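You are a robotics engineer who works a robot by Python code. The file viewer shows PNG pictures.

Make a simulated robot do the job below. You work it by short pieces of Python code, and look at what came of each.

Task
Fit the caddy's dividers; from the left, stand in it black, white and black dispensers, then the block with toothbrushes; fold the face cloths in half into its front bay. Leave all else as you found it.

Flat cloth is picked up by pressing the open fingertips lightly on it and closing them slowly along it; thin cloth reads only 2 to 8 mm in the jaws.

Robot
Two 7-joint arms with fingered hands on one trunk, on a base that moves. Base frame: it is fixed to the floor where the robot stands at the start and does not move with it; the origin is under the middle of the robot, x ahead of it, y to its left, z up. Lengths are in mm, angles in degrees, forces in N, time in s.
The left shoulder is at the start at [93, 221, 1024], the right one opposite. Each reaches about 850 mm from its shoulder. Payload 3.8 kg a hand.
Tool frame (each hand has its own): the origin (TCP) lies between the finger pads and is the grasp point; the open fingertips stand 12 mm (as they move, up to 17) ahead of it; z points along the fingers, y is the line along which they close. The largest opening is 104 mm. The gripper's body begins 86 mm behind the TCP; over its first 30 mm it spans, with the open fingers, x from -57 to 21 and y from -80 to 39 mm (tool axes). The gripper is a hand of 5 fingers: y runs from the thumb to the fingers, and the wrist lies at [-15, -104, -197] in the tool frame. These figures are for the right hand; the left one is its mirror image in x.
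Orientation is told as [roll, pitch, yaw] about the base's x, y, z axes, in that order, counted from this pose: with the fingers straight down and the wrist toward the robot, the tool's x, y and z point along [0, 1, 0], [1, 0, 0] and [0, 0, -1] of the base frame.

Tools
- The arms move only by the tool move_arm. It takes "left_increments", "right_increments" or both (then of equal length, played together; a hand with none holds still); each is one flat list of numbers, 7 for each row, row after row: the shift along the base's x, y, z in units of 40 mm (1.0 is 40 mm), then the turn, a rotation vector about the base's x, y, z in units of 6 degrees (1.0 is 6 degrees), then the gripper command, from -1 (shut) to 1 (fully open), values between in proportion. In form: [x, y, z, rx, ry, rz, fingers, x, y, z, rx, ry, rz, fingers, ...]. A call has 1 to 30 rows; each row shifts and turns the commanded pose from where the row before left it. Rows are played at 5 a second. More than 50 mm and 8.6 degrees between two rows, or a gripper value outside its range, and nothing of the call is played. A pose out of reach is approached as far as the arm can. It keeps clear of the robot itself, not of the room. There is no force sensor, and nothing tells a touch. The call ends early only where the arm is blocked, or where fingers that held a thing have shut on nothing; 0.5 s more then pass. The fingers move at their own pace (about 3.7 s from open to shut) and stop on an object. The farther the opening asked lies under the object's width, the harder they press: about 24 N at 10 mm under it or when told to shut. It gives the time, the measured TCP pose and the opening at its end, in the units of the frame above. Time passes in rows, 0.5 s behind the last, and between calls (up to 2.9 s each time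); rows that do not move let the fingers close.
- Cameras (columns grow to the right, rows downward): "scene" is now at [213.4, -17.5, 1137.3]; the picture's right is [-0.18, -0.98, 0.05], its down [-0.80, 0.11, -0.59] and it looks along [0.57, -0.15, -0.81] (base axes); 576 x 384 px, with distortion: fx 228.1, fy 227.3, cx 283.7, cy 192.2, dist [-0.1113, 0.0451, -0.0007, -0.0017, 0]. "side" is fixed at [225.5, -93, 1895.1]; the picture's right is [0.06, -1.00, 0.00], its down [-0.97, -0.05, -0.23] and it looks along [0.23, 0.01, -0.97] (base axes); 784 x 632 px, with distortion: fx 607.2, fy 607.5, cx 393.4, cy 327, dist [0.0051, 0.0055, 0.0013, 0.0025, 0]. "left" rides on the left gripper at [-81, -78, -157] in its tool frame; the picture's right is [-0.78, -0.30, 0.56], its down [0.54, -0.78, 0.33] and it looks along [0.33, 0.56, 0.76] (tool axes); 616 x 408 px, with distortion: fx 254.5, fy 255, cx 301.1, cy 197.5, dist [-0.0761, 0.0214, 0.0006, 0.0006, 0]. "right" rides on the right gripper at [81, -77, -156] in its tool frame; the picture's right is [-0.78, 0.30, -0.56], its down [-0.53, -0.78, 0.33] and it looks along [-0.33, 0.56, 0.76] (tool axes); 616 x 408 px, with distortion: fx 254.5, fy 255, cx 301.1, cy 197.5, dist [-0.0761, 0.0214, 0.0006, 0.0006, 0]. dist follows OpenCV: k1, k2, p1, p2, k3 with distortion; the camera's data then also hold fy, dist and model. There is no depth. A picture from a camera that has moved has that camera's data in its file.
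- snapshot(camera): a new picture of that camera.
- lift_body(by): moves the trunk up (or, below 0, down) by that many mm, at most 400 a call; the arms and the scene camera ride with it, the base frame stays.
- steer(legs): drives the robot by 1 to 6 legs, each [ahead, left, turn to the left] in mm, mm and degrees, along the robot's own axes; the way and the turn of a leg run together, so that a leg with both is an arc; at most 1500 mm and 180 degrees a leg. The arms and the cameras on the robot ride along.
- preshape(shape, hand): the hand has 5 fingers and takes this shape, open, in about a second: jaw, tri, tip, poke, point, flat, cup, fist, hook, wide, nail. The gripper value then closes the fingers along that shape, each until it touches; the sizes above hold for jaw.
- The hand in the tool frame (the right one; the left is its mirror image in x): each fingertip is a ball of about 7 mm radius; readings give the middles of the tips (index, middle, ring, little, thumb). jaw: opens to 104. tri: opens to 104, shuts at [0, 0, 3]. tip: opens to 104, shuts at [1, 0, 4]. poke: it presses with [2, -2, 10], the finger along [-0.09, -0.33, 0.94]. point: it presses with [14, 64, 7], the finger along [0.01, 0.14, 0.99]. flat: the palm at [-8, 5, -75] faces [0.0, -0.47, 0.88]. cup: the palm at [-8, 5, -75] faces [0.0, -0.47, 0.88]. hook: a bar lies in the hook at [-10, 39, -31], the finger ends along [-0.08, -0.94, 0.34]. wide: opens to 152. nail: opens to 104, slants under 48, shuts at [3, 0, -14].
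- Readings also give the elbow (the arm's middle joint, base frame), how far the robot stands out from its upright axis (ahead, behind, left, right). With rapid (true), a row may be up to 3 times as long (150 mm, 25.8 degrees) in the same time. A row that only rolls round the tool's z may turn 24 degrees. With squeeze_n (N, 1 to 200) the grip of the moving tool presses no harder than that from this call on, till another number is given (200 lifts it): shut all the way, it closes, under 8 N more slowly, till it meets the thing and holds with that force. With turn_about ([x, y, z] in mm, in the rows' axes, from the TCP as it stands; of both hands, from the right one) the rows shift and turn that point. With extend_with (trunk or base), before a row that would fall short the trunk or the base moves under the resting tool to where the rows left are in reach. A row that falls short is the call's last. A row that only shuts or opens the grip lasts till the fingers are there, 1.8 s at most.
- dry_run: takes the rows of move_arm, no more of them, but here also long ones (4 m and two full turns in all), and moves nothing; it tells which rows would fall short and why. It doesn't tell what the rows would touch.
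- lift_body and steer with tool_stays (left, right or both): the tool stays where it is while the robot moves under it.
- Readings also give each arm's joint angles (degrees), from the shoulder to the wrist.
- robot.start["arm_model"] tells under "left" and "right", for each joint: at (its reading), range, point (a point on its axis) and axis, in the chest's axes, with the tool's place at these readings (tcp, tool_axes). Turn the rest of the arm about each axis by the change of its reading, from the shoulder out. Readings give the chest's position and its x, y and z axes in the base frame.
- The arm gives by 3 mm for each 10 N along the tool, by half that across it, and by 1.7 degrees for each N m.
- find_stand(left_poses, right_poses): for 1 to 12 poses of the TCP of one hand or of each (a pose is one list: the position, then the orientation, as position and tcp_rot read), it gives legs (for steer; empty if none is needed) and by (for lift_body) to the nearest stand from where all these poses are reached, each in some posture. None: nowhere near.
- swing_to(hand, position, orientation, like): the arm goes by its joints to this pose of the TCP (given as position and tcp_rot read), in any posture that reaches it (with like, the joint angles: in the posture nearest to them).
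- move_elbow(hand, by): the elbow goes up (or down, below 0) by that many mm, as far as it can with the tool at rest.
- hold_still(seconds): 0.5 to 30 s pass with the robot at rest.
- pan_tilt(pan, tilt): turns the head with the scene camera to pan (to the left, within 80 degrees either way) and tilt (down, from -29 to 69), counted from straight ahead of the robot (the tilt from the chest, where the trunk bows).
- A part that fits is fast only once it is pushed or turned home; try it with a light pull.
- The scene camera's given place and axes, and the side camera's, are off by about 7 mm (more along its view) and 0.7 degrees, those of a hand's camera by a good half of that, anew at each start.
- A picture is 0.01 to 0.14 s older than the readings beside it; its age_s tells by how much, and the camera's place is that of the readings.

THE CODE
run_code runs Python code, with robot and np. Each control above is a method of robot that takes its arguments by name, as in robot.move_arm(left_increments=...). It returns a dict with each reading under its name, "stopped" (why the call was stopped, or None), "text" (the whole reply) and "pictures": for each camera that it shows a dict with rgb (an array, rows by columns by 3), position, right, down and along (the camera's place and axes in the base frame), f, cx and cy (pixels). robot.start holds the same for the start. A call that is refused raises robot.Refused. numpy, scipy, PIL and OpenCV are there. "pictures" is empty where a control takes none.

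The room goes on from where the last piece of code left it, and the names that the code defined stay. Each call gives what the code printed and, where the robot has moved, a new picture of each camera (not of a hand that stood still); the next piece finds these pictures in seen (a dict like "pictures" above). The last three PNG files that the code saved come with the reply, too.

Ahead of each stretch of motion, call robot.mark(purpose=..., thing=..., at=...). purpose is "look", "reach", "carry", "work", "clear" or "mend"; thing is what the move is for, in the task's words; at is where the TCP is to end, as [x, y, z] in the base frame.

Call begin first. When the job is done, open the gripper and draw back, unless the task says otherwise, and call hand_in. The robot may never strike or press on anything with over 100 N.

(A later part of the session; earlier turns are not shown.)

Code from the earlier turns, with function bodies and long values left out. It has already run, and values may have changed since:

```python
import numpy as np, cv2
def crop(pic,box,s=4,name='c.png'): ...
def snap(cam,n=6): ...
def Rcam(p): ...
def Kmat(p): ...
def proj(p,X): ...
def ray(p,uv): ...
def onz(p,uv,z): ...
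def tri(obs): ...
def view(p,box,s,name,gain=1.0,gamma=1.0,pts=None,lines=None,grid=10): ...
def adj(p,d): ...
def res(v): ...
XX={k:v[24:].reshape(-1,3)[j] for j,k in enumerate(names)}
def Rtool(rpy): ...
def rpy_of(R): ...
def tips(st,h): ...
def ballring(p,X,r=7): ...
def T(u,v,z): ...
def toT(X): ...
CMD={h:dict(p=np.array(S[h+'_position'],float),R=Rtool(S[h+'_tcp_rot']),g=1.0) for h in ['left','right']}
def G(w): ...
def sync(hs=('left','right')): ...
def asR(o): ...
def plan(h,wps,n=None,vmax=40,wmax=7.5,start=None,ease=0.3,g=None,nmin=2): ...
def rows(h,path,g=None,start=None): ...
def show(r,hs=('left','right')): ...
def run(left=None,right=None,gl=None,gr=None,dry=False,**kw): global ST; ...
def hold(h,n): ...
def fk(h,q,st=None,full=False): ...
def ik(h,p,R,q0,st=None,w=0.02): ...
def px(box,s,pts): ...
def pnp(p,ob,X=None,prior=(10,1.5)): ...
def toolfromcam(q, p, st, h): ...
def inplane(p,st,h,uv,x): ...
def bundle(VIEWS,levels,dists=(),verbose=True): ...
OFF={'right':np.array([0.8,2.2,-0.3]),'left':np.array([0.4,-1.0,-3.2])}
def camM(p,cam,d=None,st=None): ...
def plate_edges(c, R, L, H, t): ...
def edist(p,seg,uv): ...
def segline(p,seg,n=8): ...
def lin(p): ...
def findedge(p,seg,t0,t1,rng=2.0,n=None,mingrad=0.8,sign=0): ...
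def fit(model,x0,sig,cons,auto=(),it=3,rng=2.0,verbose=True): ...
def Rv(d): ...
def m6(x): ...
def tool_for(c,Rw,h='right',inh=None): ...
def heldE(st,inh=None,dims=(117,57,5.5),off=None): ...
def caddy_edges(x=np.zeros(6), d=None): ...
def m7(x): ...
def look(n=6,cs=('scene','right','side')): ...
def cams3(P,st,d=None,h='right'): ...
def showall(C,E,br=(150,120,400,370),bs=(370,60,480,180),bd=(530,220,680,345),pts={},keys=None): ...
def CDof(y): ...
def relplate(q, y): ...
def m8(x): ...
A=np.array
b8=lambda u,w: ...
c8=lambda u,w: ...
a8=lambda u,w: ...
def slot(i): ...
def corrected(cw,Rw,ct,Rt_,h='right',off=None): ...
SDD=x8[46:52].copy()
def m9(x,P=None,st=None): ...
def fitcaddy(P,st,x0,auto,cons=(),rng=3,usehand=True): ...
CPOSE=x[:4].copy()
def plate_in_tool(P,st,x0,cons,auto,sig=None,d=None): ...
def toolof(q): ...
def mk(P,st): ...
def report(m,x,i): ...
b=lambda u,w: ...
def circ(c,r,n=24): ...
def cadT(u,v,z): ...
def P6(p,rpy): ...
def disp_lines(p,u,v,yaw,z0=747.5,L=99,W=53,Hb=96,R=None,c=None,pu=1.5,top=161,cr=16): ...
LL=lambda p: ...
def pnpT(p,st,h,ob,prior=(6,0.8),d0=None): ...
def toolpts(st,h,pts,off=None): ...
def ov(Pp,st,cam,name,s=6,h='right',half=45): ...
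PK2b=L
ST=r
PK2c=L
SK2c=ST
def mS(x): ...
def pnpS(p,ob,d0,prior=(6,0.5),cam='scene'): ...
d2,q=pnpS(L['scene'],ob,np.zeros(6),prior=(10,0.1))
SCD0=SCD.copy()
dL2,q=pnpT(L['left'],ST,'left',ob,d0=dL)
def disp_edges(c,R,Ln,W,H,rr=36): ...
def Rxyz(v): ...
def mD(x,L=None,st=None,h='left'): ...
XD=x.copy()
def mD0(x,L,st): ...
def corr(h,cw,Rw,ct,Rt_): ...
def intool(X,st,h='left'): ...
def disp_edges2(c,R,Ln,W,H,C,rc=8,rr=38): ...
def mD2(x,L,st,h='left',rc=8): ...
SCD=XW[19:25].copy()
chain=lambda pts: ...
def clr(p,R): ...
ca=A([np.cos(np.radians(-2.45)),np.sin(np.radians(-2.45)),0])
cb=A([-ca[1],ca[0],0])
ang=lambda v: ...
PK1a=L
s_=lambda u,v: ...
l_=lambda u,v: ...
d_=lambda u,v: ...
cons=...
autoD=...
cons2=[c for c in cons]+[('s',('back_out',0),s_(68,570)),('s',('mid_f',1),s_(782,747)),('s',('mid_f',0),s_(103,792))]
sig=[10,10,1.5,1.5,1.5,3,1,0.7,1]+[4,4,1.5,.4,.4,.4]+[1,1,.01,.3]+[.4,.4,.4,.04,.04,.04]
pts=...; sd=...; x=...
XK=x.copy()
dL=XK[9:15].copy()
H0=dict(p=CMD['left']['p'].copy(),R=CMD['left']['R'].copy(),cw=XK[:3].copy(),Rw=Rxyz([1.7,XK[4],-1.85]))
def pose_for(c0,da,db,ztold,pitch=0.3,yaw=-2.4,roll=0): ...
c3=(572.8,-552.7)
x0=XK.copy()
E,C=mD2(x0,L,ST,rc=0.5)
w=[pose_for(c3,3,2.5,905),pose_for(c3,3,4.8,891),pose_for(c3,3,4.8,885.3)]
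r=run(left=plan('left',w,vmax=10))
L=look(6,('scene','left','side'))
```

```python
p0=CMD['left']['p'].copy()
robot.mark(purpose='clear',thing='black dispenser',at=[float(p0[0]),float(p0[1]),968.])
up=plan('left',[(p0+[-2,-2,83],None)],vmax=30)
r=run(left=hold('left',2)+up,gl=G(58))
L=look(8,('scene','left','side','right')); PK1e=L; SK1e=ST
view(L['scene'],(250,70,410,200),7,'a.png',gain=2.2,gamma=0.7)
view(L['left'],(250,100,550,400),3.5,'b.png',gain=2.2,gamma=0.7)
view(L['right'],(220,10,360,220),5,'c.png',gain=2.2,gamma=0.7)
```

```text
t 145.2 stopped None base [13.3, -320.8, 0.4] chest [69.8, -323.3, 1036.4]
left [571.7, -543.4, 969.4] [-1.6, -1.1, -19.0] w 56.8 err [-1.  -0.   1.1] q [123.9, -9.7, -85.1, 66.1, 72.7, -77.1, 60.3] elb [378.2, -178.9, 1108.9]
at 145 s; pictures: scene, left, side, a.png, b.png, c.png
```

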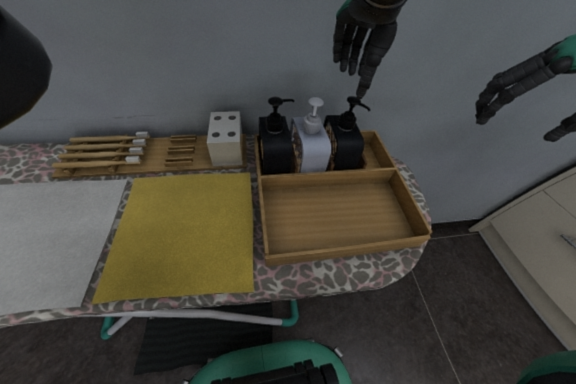

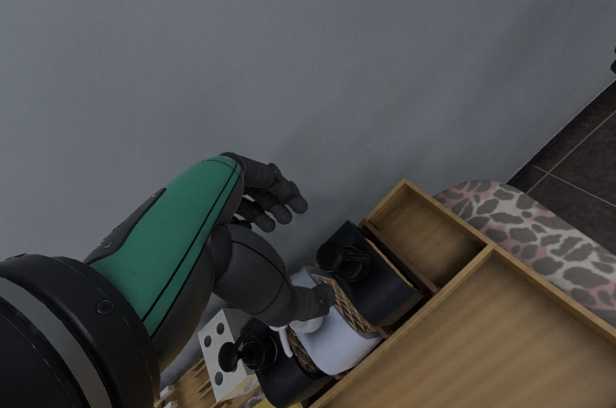

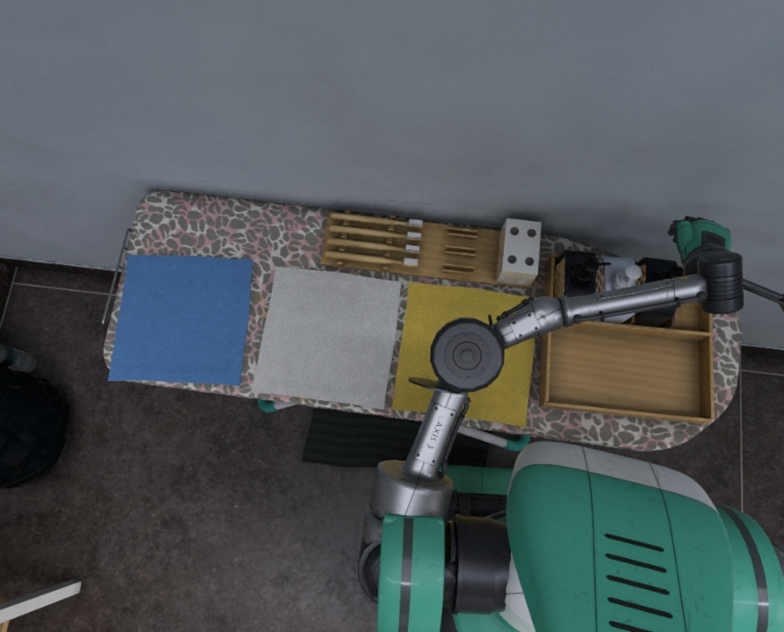

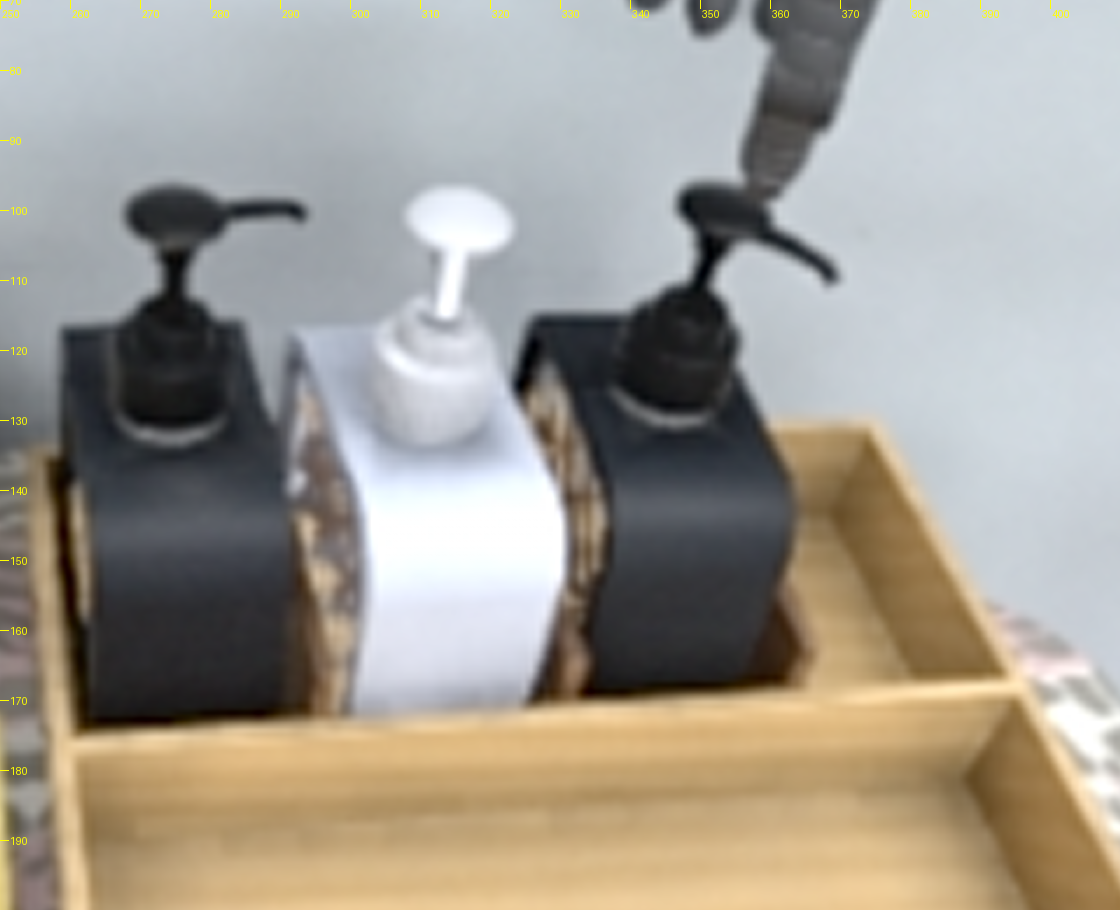

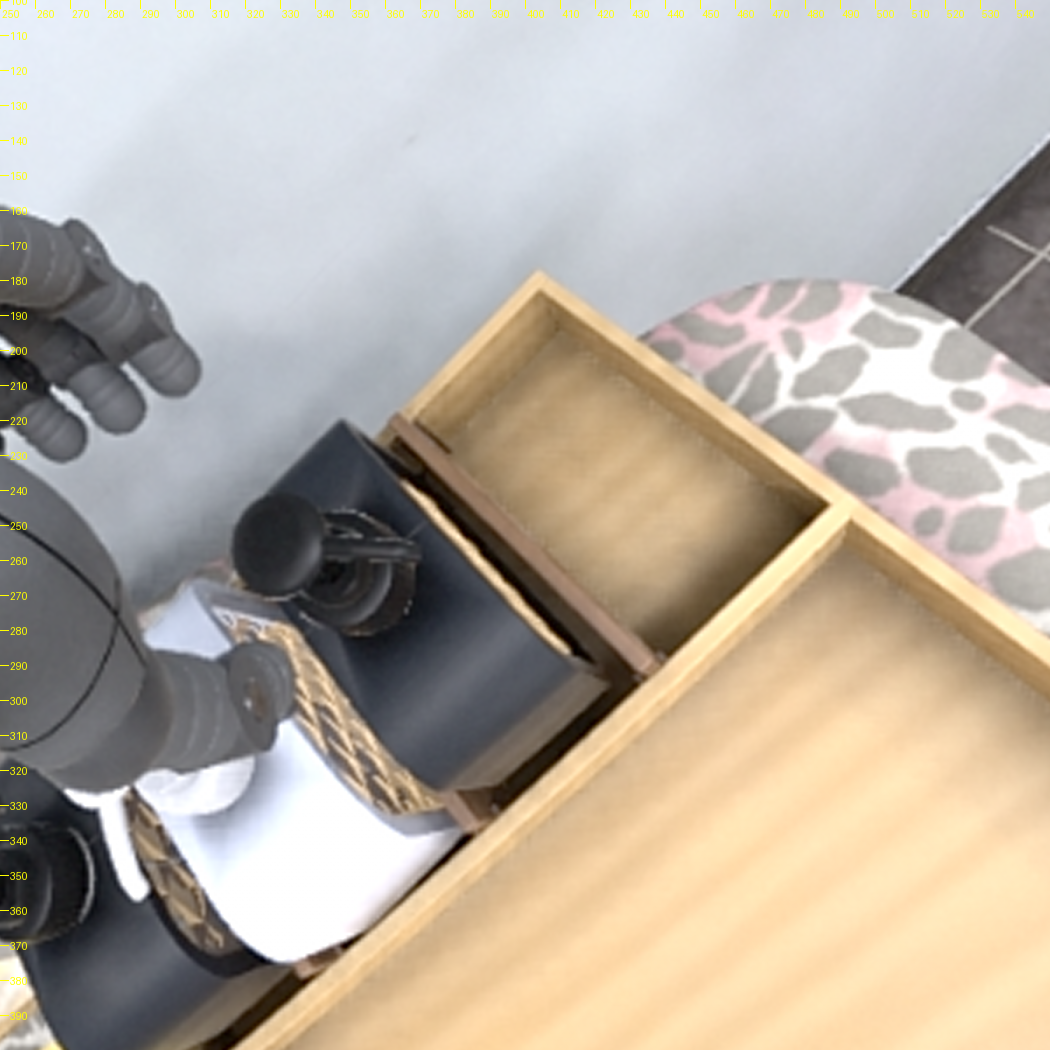

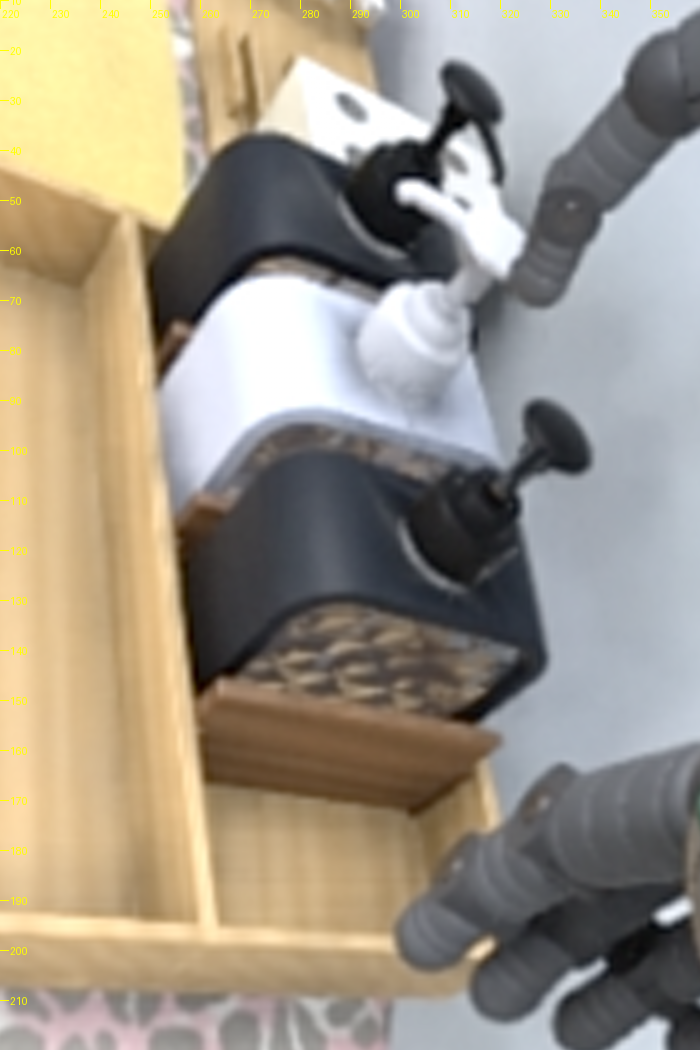

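```python
def hp(p,box,s,name,k=6):
    a=p['rgbf'].mean(2); d=cv2.GaussianBlur(a,(0,0),0.7)-cv2.GaussianBlur(a,(0,0),k)
    q=dict(p); q['rgbf']=np.repeat(np.clip(150+d*14,0,255)[...,None],3,2); view(q,box,s,name)
hp(PK2c['left'],(290,60,470,170),6,'a.png')
hp(PK2c['scene'],(90,95,270,135),6,'b.png')
hp(PK1a['left'],(470,40,616,140),7,'c.png')
```

```text
at 145 s; pictures: a.png, b.png, c.png
```

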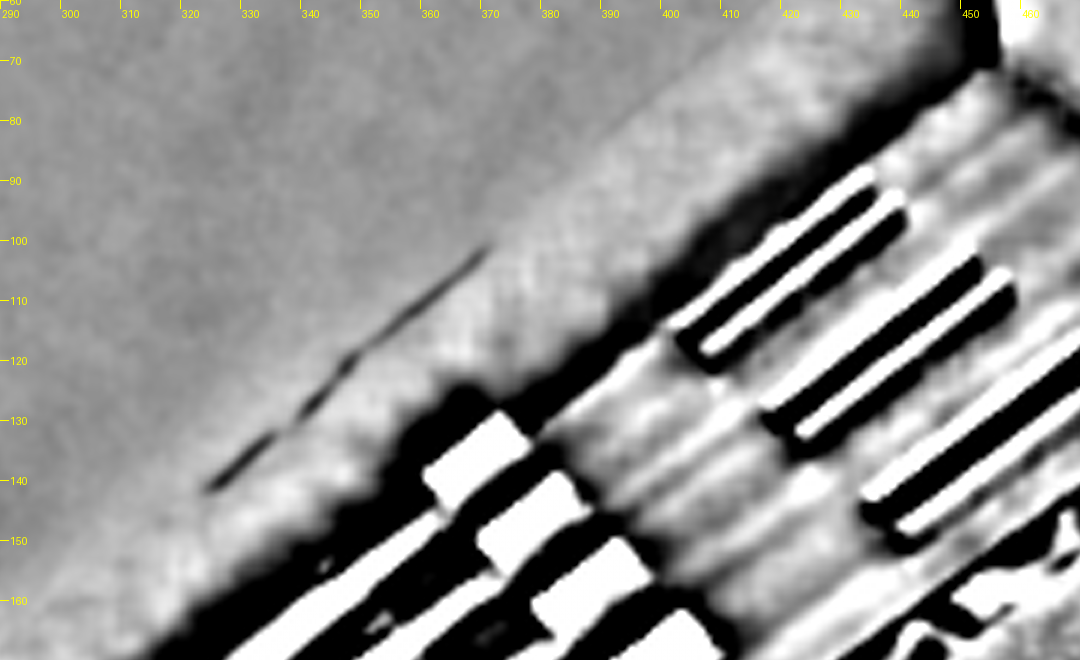

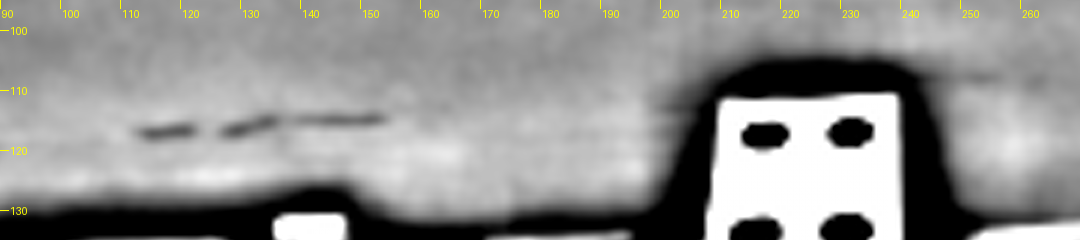

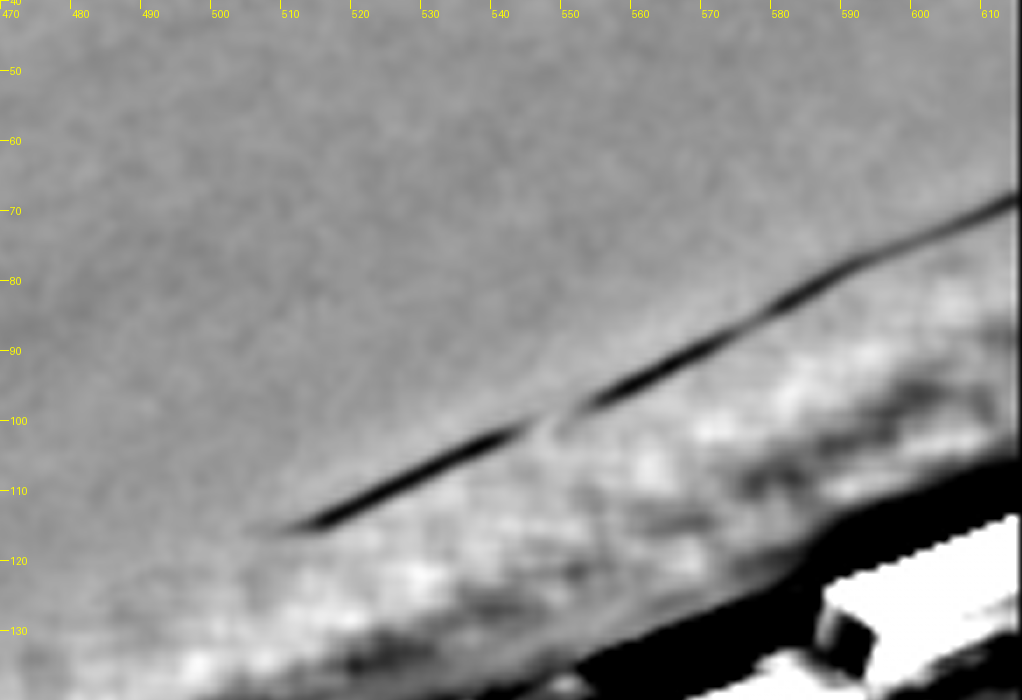

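```python
cl=camM(PK2c['left'],'left',dL2,SK2c); cs=camM(PK2c['scene'],'scene',d2); cd=camM(PK2c['side'],'side',SDD); cs0=camM(PK2b['scene'],'scene',SCD0)
hp(PK2c['side'],(370,185,450,215),12,'a.png',k=4)
hp(PK2b['scene'],(235,90,315,120),12,'b.png',k=4)
for k,a,b in (('A',(324.5,141.7),(112.5,117.2)),('B',(335.5,132.3),(122.3,116.5)),('C',(340,129.7),(127,117)),('D',(371.5,101.3),(154,114.7))):
    X,e=tri([(cl,a),(cs,b)]); print(k,np.round(toT(X),1),np.round(e,1).tolist(),np.round(proj(cd,X)[0],1),np.round(proj(cs0,X)[0],1))
for k,a,b in (('Bbl',(380+366/5,178/5),(210.3,111.4)),('Bfl',(380+694/5,344/5),(206.6,142.2)),('Bfr',(380+985/5,122/5),(239.8,141.2))):
    X,e=tri([(cl,a),(cs,b)]); print(k,np.round(toT(X),1),np.round(e,1).tolist())
view(PK2c['side'],(490,205,560,295),10,'c.png',gain=1.3)
```

```text
A [733.3  -3.7 807.3] [[0.1, 0.2], [0.0, -0.1]] [385.9 200. ] [251.  103.6]
B [731.9 -27.2 808.9] [[0.0, 0.1], [0.0, -0.1]] [397.9 201.7] [260.4 103.2]
C [733.8 -35.5 805.2] [[-0.0, -0.1], [-0.0, 0.1]] [402.2 202. ] [263.6 104. ]
D [ 732.4 -100.   809.5] [[-0.0, -0.0], [-0.0, 0.0]] [435.4 205.4] [289.  102.5]
Bbl [ 715.6 -234.5  823.2] [[-0.1, -0.4], [-0.1, 0.2]]
Bfl [ 611.8 -235.2  822.5] [[-0.1, -0.5], [-0.1, 0.2]]
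Bfr [ 612.7 -301.2  821.2] [[-0.0, -0.1], [-0.0, 0.1]]
at 145 s; pictures: a.png, b.png, c.png
```

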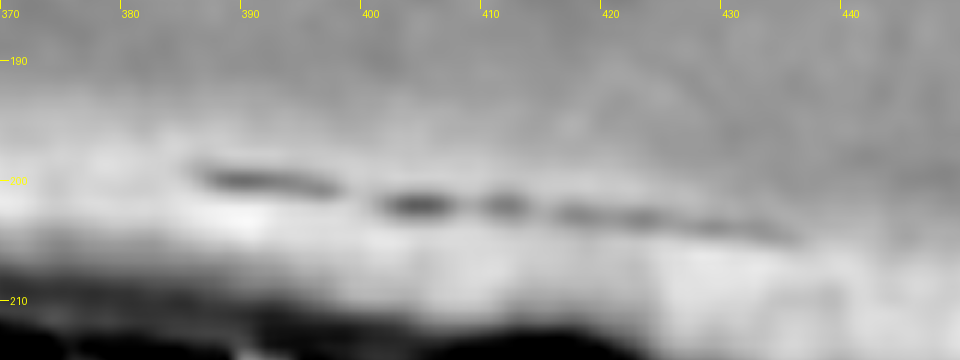

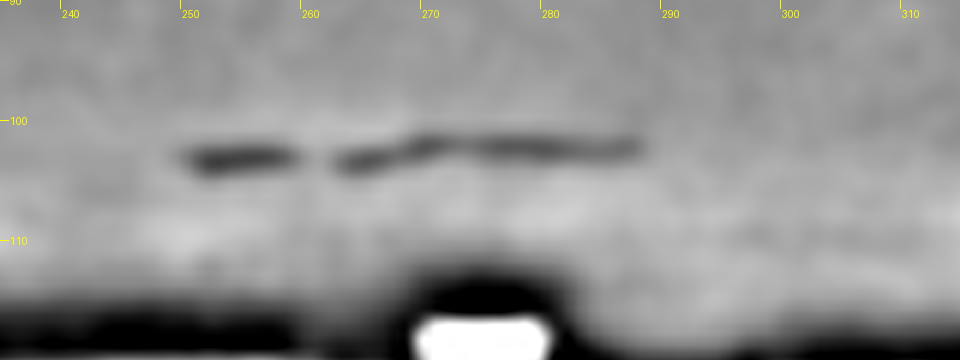

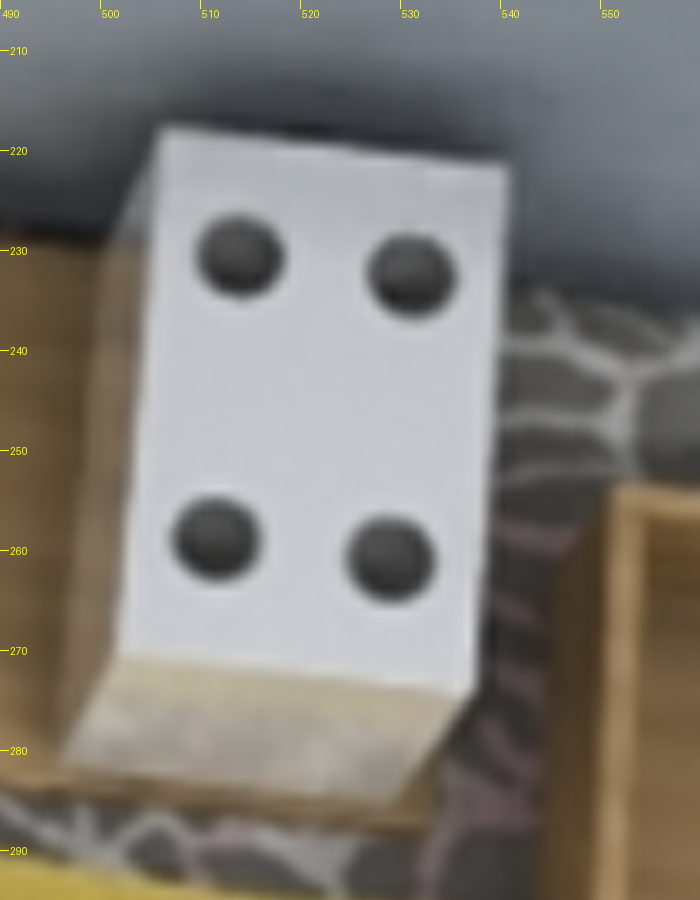

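```python
robot.mark(purpose='reach',thing='toothbrush block',at=[645.,-303.,812.])
r=robot.preshape(shape='wide',hand='right'); ST=r; CMD['right']['g']=1.0
print(r['right_fingertips'],r['right_width'],r['right_position'])
Pw=look(8,('scene','right','side')); Sw=ST
OFF['right']=A([7,-5.5,-6.])
def ov(Pp,st,cam,name,s=6,h='right',half=45,d=None,xs=(0,)):
    q=camM(Pp[cam],cam,d); lines=[]
    for x_ in xs:
        for y in range(-100,101,20): lines.append(proj(q,toolpts(st,h,[[x_,y,z] for z in np.linspace(-120,20,8)])))
        for z in range(-120,21,20): lines.append(proj(q,toolpts(st,h,[[x_,y,z] for y in np.linspace(-100,100,8)])))
    lines+=[ballring(q,t) for t in tips(st,h)+OFF[h]]
    c=proj(q,toolpts(st,h,[[0,0,-45]]))[0]
    view(q,(int(c[0]-half),int(c[1]-half),int(c[0]+half),int(c[1]+half)),s,name,gain=2.2,gamma=0.6,lines=lines,pts=proj(q,toolpts(st,h,[[0,0,0]])))
    print(name,'view dir in tool',np.round(Rtool(st[h+'_tcp_rot']).T@ray(q,c),2))
ov(Pw,Sw,'scene','a.png',7,half=75,d=SCD)
```

```text
[[6.2, 81.6, -14.1], [-11.1, 81.4, -11.6], [-28.7, 81.8, -16.0], [-45.0, 75.3, -33.5], [0.2, -83.1, -14.2]] 149.2 [436.9, -752.4, 960.4]
a.png view dir in tool [-0.8 -0.4  0.3]
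at 146 s; pictures: scene, right, side, a.png
```

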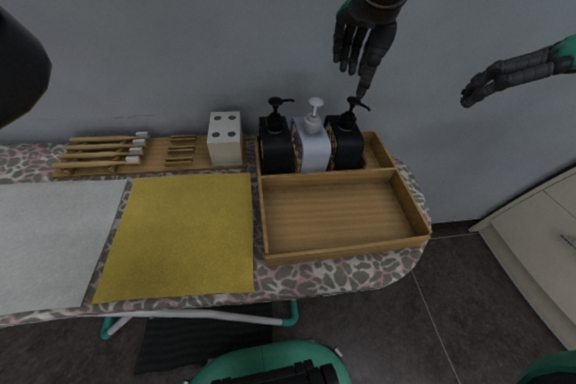

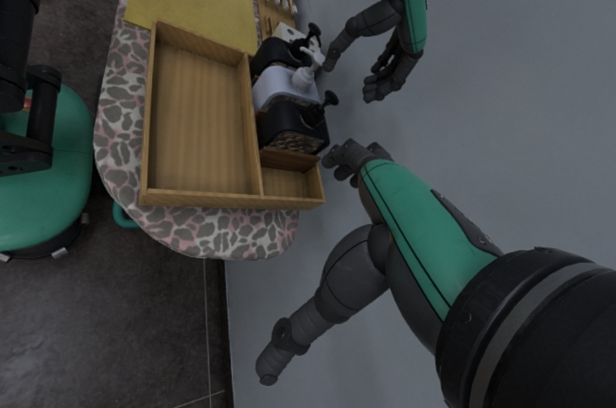

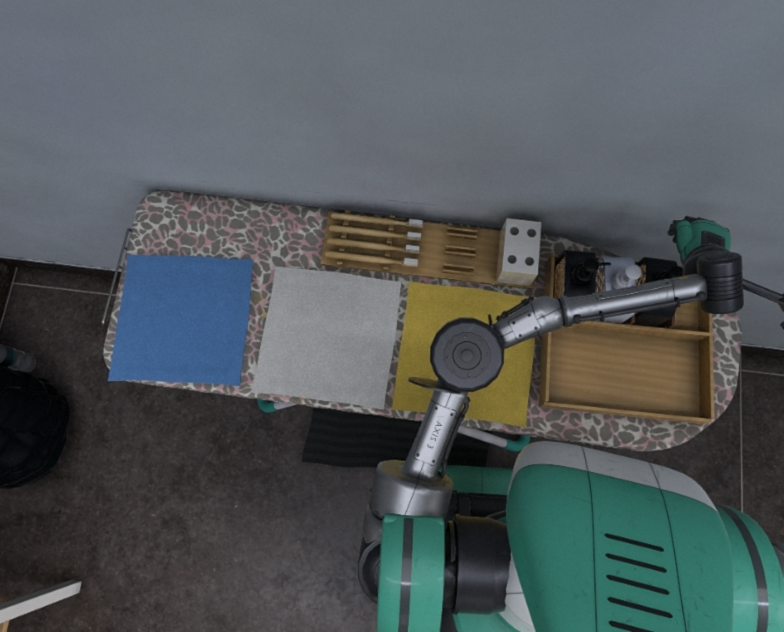

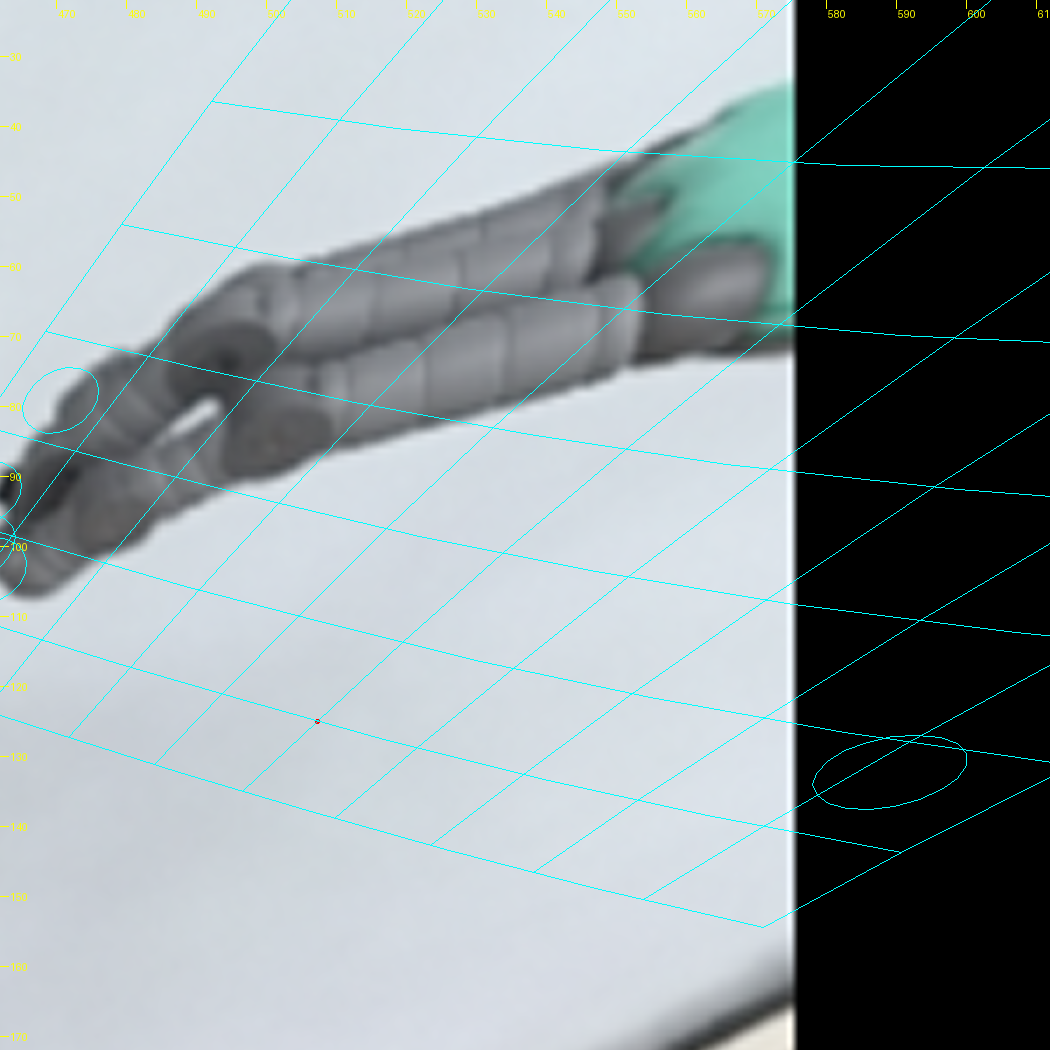

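```python
OFF['right']=A([3,-4,-6.])
GW=lambda w: float(np.clip(w/76-1,-1,1))
RB=Rtool((0,-18,-3.5))
ft_mid=A([-11,66,0.])
tipw=T(717,-261.6-11,845)
hovB=tipw-RB@ft_mid-OFF['right']; print(hovB)
parkL=A([445,70,990.])
pl=plan('left',[([520,-380,995],(0,0,-15)),(parkL,(0,0,-15))],vmax=46,ease=0.22)
pr=plan('right',[([490,-600,985],(0,-5,30)),([560,-400,985],(0,-15,3)),(hovB+[-15,-3,90],RB),(hovB,RB)],vmax=42,ease=0.25)
n=max(len(pl),len(pr)+4)
pl2=pl+[pl[-1]]*(n-len(pl)); pr2=hold('right',n-len(pr))+pr
print(n,len(pl),len(pr))
for a,b in zip(pl2,pr2): print(np.round(a[0]),np.round(b[0]),round(float(np.linalg.norm(a[0]+a[1]@[-81,-78,-157]-b[0]-b[1]@[81,-77,-156]))))
r=run(left=pl2,right=pr2,gl=G(40),gr=GW(118),dry=True)
```

```text
[ 634.  -297.1  830.6]
24 18 20
[ 571. -538.  969.] [ 437. -752.  961.] 233
[ 565. -522.  973.] [ 437. -752.  961.] 241
[ 555. -496.  979.] [ 437. -752.  961.] 258
[ 543. -459.  987.] [ 437. -752.  961.] 284
[ 529. -416.  993.] [ 438. -748.  962.] 311
[ 519. -374.  995.] [ 442. -737.  964.] 332
[ 509. -330.  995.] [ 449. -718.  968.] 347
[ 499. -287.  995.] [ 458. -692.  974.] 354
[ 490. -243.  995.] [ 469. -659.  980.] 352
[ 481. -200.  995.] [ 482. -622.  984.] 346
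[ 473. -156.  994.] [ 495. -584.  985.] 342
[ 465. -111.  994.] [ 508. -545.  985.] 339
[459. -67. 993.] [ 521. -506.  985.] 337
[453. -22. 992.] [ 533. -468.  985.] 336
[449.  18. 991.] [ 547. -431.  985.] 334
[447.  47. 991.] [ 562. -396.  985.] 325
[445.  64. 990.] [ 581. -358.  975.] 310
[445.  70. 990.] [ 601. -322.  953.] 292
[445.  70. 990.] [ 617. -301.  926.] 288
[445.  70. 990.] [ 625. -299.  899.] 300
[445.  70. 990.] [ 630. -298.  871.] 315
[445.  70. 990.] [ 633. -297.  849.] 327
[445.  70. 990.] [ 634. -297.  835.] 335
[445.  70. 990.] [ 634. -297.  831.] 338
every row is in reach
left fingertips at the last pose, as now bent (base frame): [[478.0, 55.0, 986.0], [482.0, 71.0, 986.0], [486.0, 87.0, 989.0], [492.0, 101.0, 1002.0], [409.0, 80.0, 988.0]]
right fingertips at the last pose, as now bent (base frame): [[708.0, -296.0, 869.0], [706.0, -313.0, 867.0], [705.0, -330.0, 871.0], [692.0, -346.0, 886.0], [551.0, -292.0, 818.0]]
at 146 s; pictures: scene, side
```

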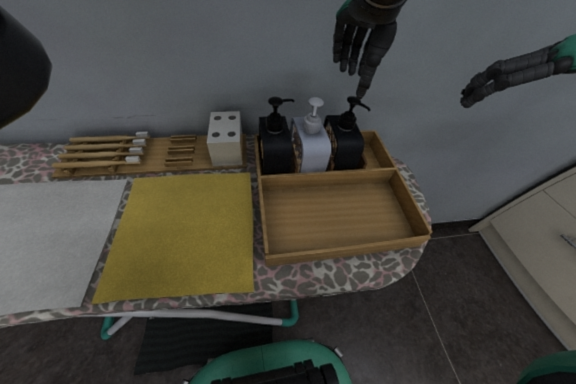

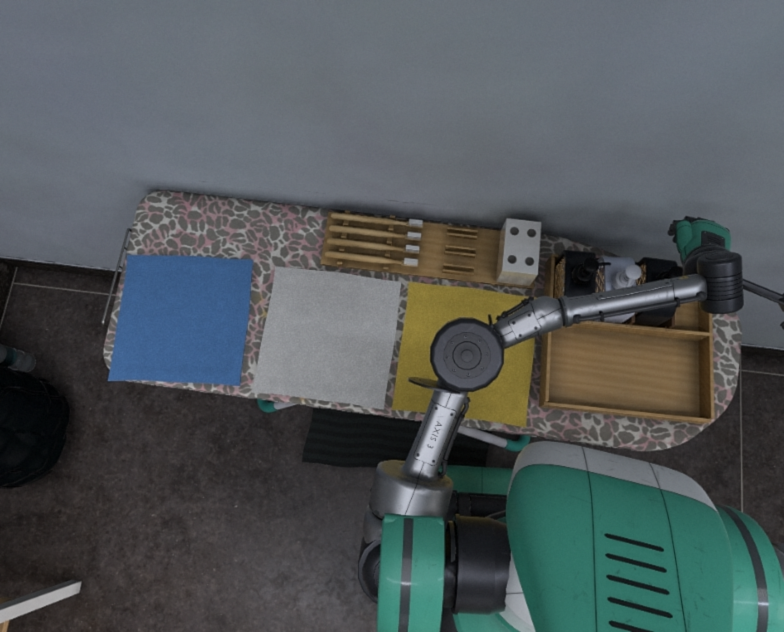

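```python
r=run(left=pl2,right=pr2,gl=G(40),gr=GW(118)); print(r['right_fingertips'])
L=look(8,('scene','left','side','right')); PB1=L; SB1=ST
view(L['right'],(180,80,480,380),3.5,'a.png',gain=1.6,gamma=0.8)
view(L['scene'],(170,50,300,200),7,'b.png',gain=1.8,gamma=0.7)
view(L['left'],(430,0,616,160),6,'c.png',gain=1.8,gamma=0.7)
```

```text
t 152.4 stopped None base [13.3, -320.8, 0.4] chest [70.2, -322.9, 1035.9]
left [444.3, 70.0, 990.5] [0.1, -0.3, -15.0] w 40.6 err [-0.7 -0.   0.5] q [126.9, 102.0, -77.2, 120.8, 99.8, -82.5, 6.0] elb [73.9, 190.1, 1019.9]
right [633.7, -297.1, 830.6] [0.1, -18.1, -3.3] w 119.3 err [-0.3 -0.  -0. ] q [82.4, 18.4, -70.9, 101.9, 14.8, -90.4, 72.6] elb [373.0, -609.1, 914.0]
[[5.6, 65.1, -0.5], [-10.9, 66.2, 0.3], [-27.5, 67.3, -4.3], [-43.4, 62.8, -22.8], [0.7, -65.9, -2.9]]
at 152 s; pictures: scene, right, left, side, a.png, b.png, c.png
```

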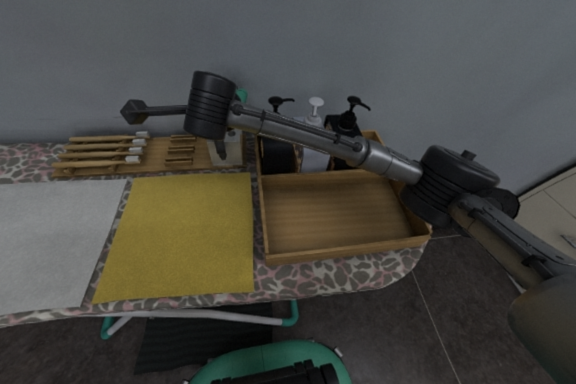

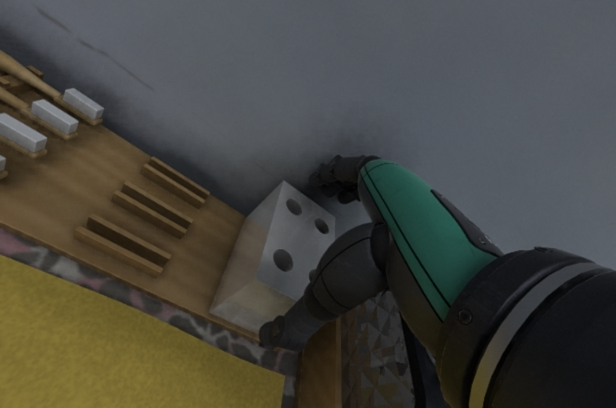

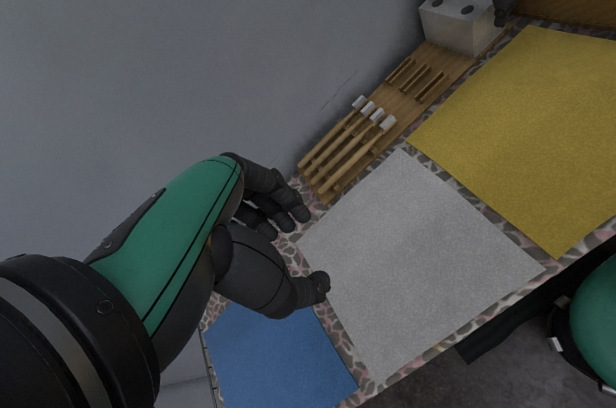

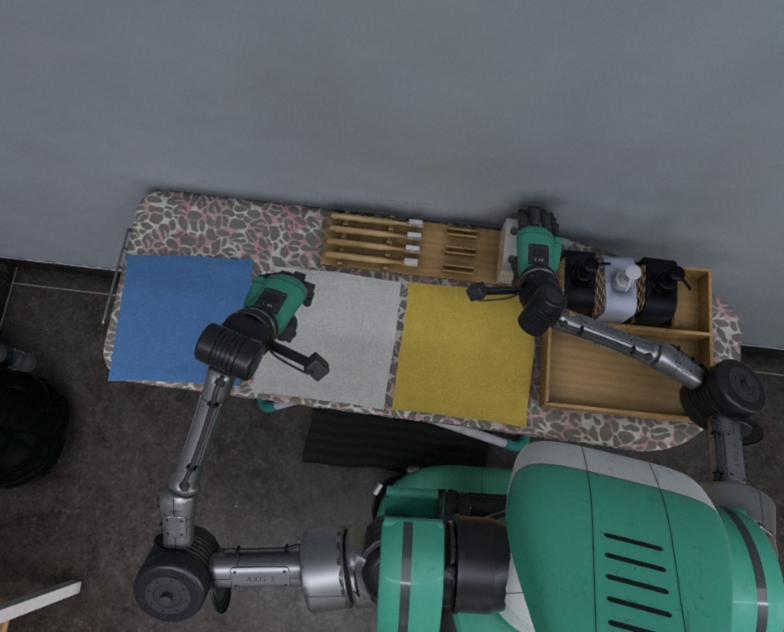

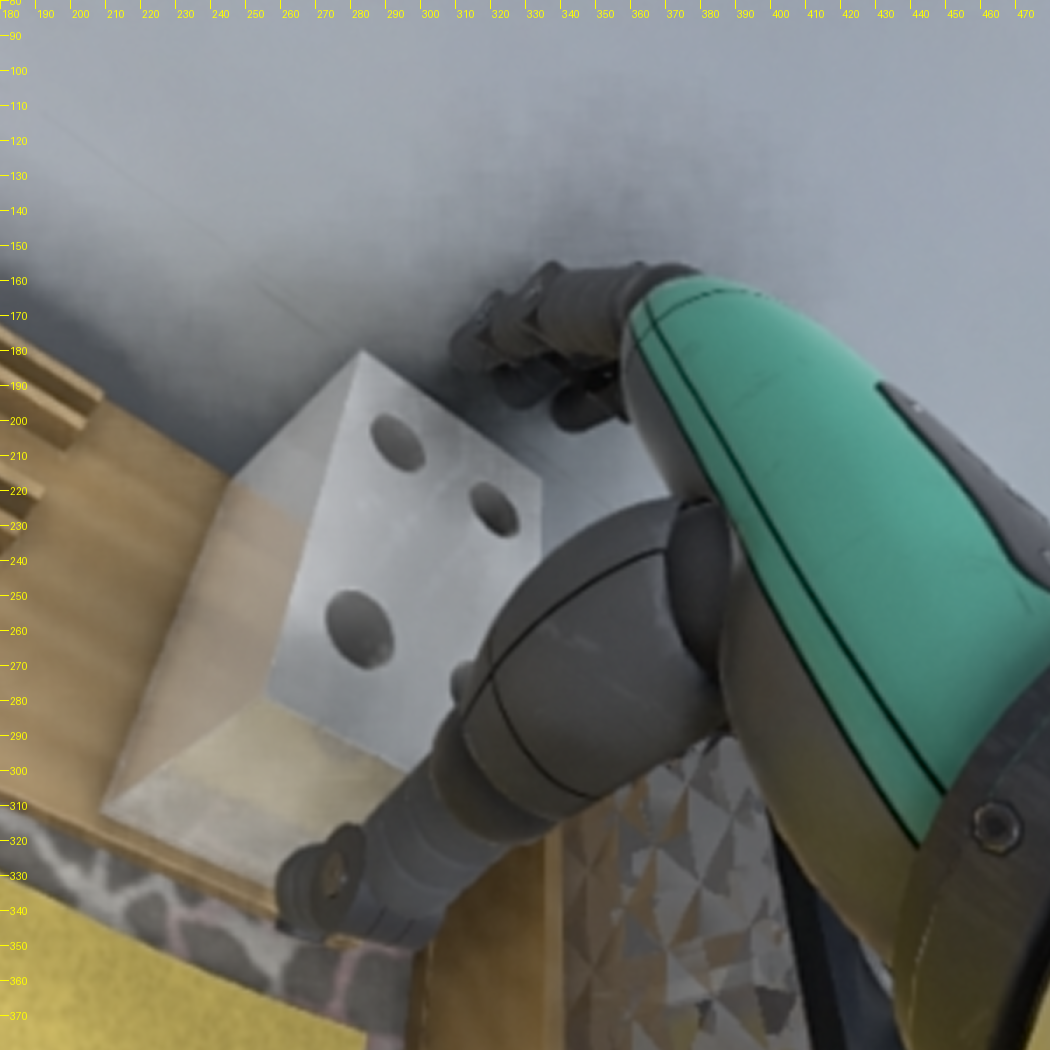

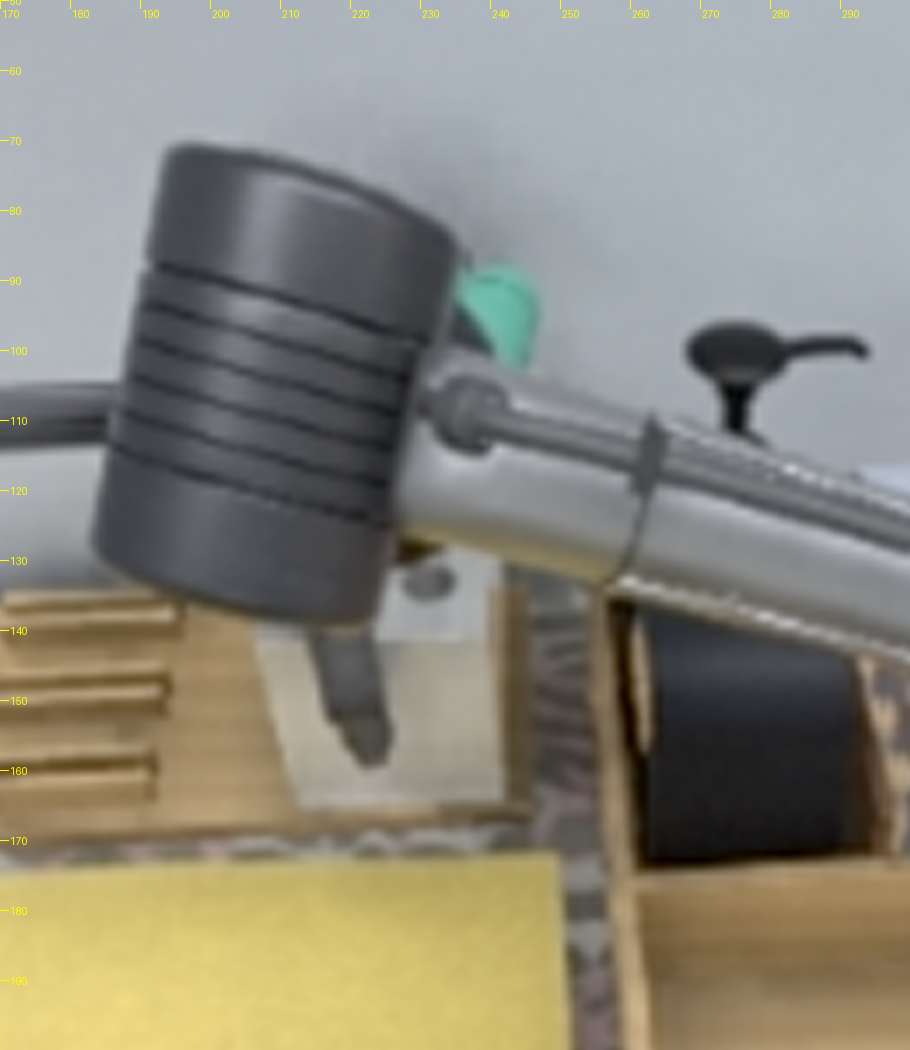

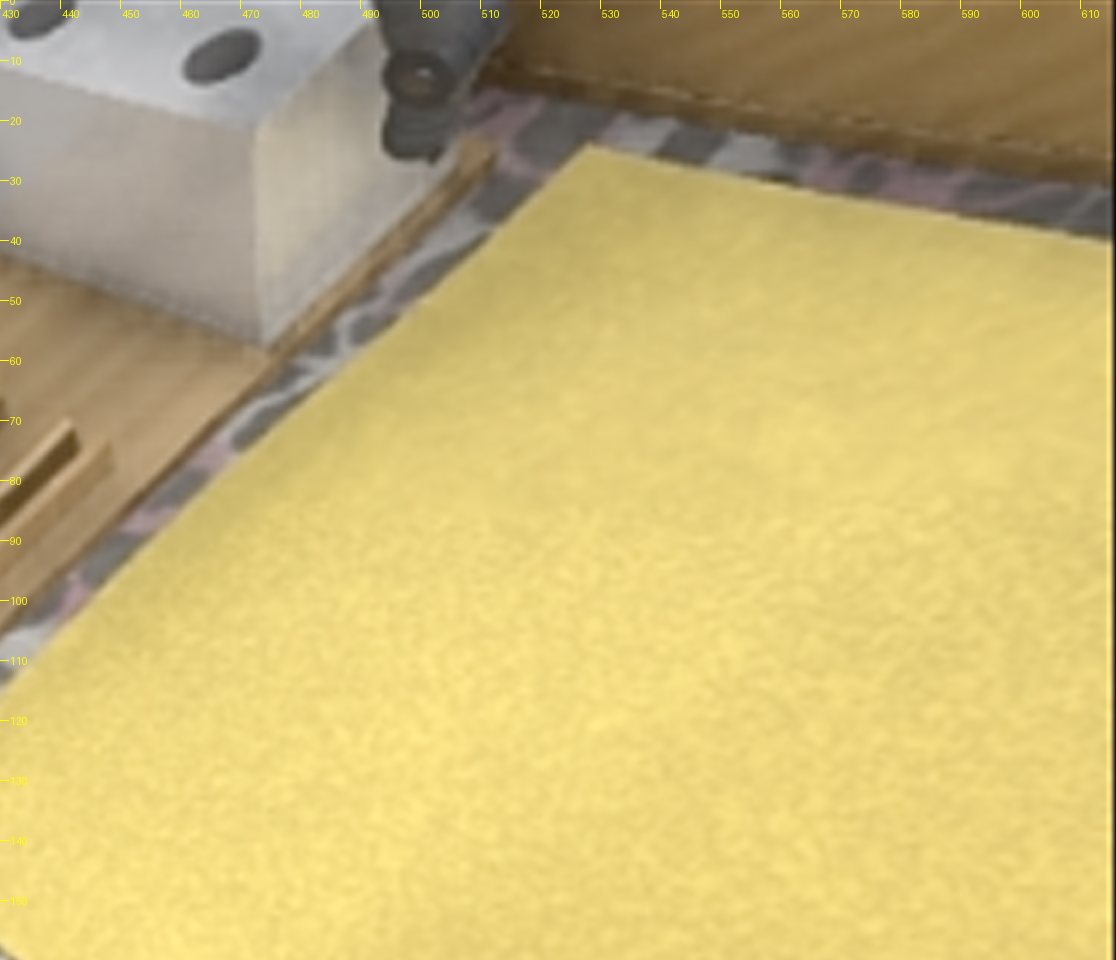

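```python
ob=px((180,80),3.5,{'B_bl':(362,349),'B_br':(541,480),'B_fl':(266,697),'B_fl0':(101,810),'h_bl':(398,443),'h_br':(495,509),'h_fl':(360,630),'Y_br':(367,1033)})
dR,q=pnpT(L['right'],ST,'right',ob,d0=np.r_[OFF['right'],0,0,0])
Rt,pt=toolof(q); tp=pt+A(ST['right_fingertips'])@Rt.T
print('tcp',toT(pt),rpy_of(Rt)); print(np.round(toT(tp),1))
for k in ('B_bl','B_br','B_fl','B_fr'): print(k,toT(XX[k]))
cd=camM(L['side'],'side',SDD)
view(cd,(490,190,590,290),10,'a.png',gain=2,gamma=0.7,lines=[ballring(cd,t) for t in tp]+[proj(cd,[XX[k] for k in('B_bl','B_br','B_fr','B_fl','B_bl')])])
view(q,(260,140,380,240),9,'b.png',gain=3,gamma=0.7,lines=[ballring(q,t) for t in tp])
hp(L['right'],(20,0,180,110),6,'c.png')
```

```text
d [5.1, -5.24, -7.91, -0.27, 0.27, -0.62] {'B_bl': [-0.0, 0.0], 'B_br': [0.1, -0.2], 'B_fl': [-0.3, 0.1], 'B_fl0': [0.3, -0.2], 'h_bl': [-0.0, 0.2], 'h_br': [-0.3, 0.2], 'h_fl': [0.3, -0.3], 'Y_br': [-0.1, 0.3]}
tcp [ 656.5 -263.2  822.1] [ -0.2 -17.9  -3.8]
[[ 718.4 -257.9  842.5]
 [ 719.6 -274.4  842.1]
 [ 719.1 -291.   846.9]
 [ 709.1 -306.8  863.2]
 [ 592.9 -262.2  804.6]]
B_bl [ 716.7 -234.4  822.3]
B_br [ 716.4 -300.2  822.3]
B_fl [ 611.3 -234.8  822.2]
B_fr [ 611.6 -300.3  822.5]
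at 152 s; pictures: a.png, b.png, c.png
```

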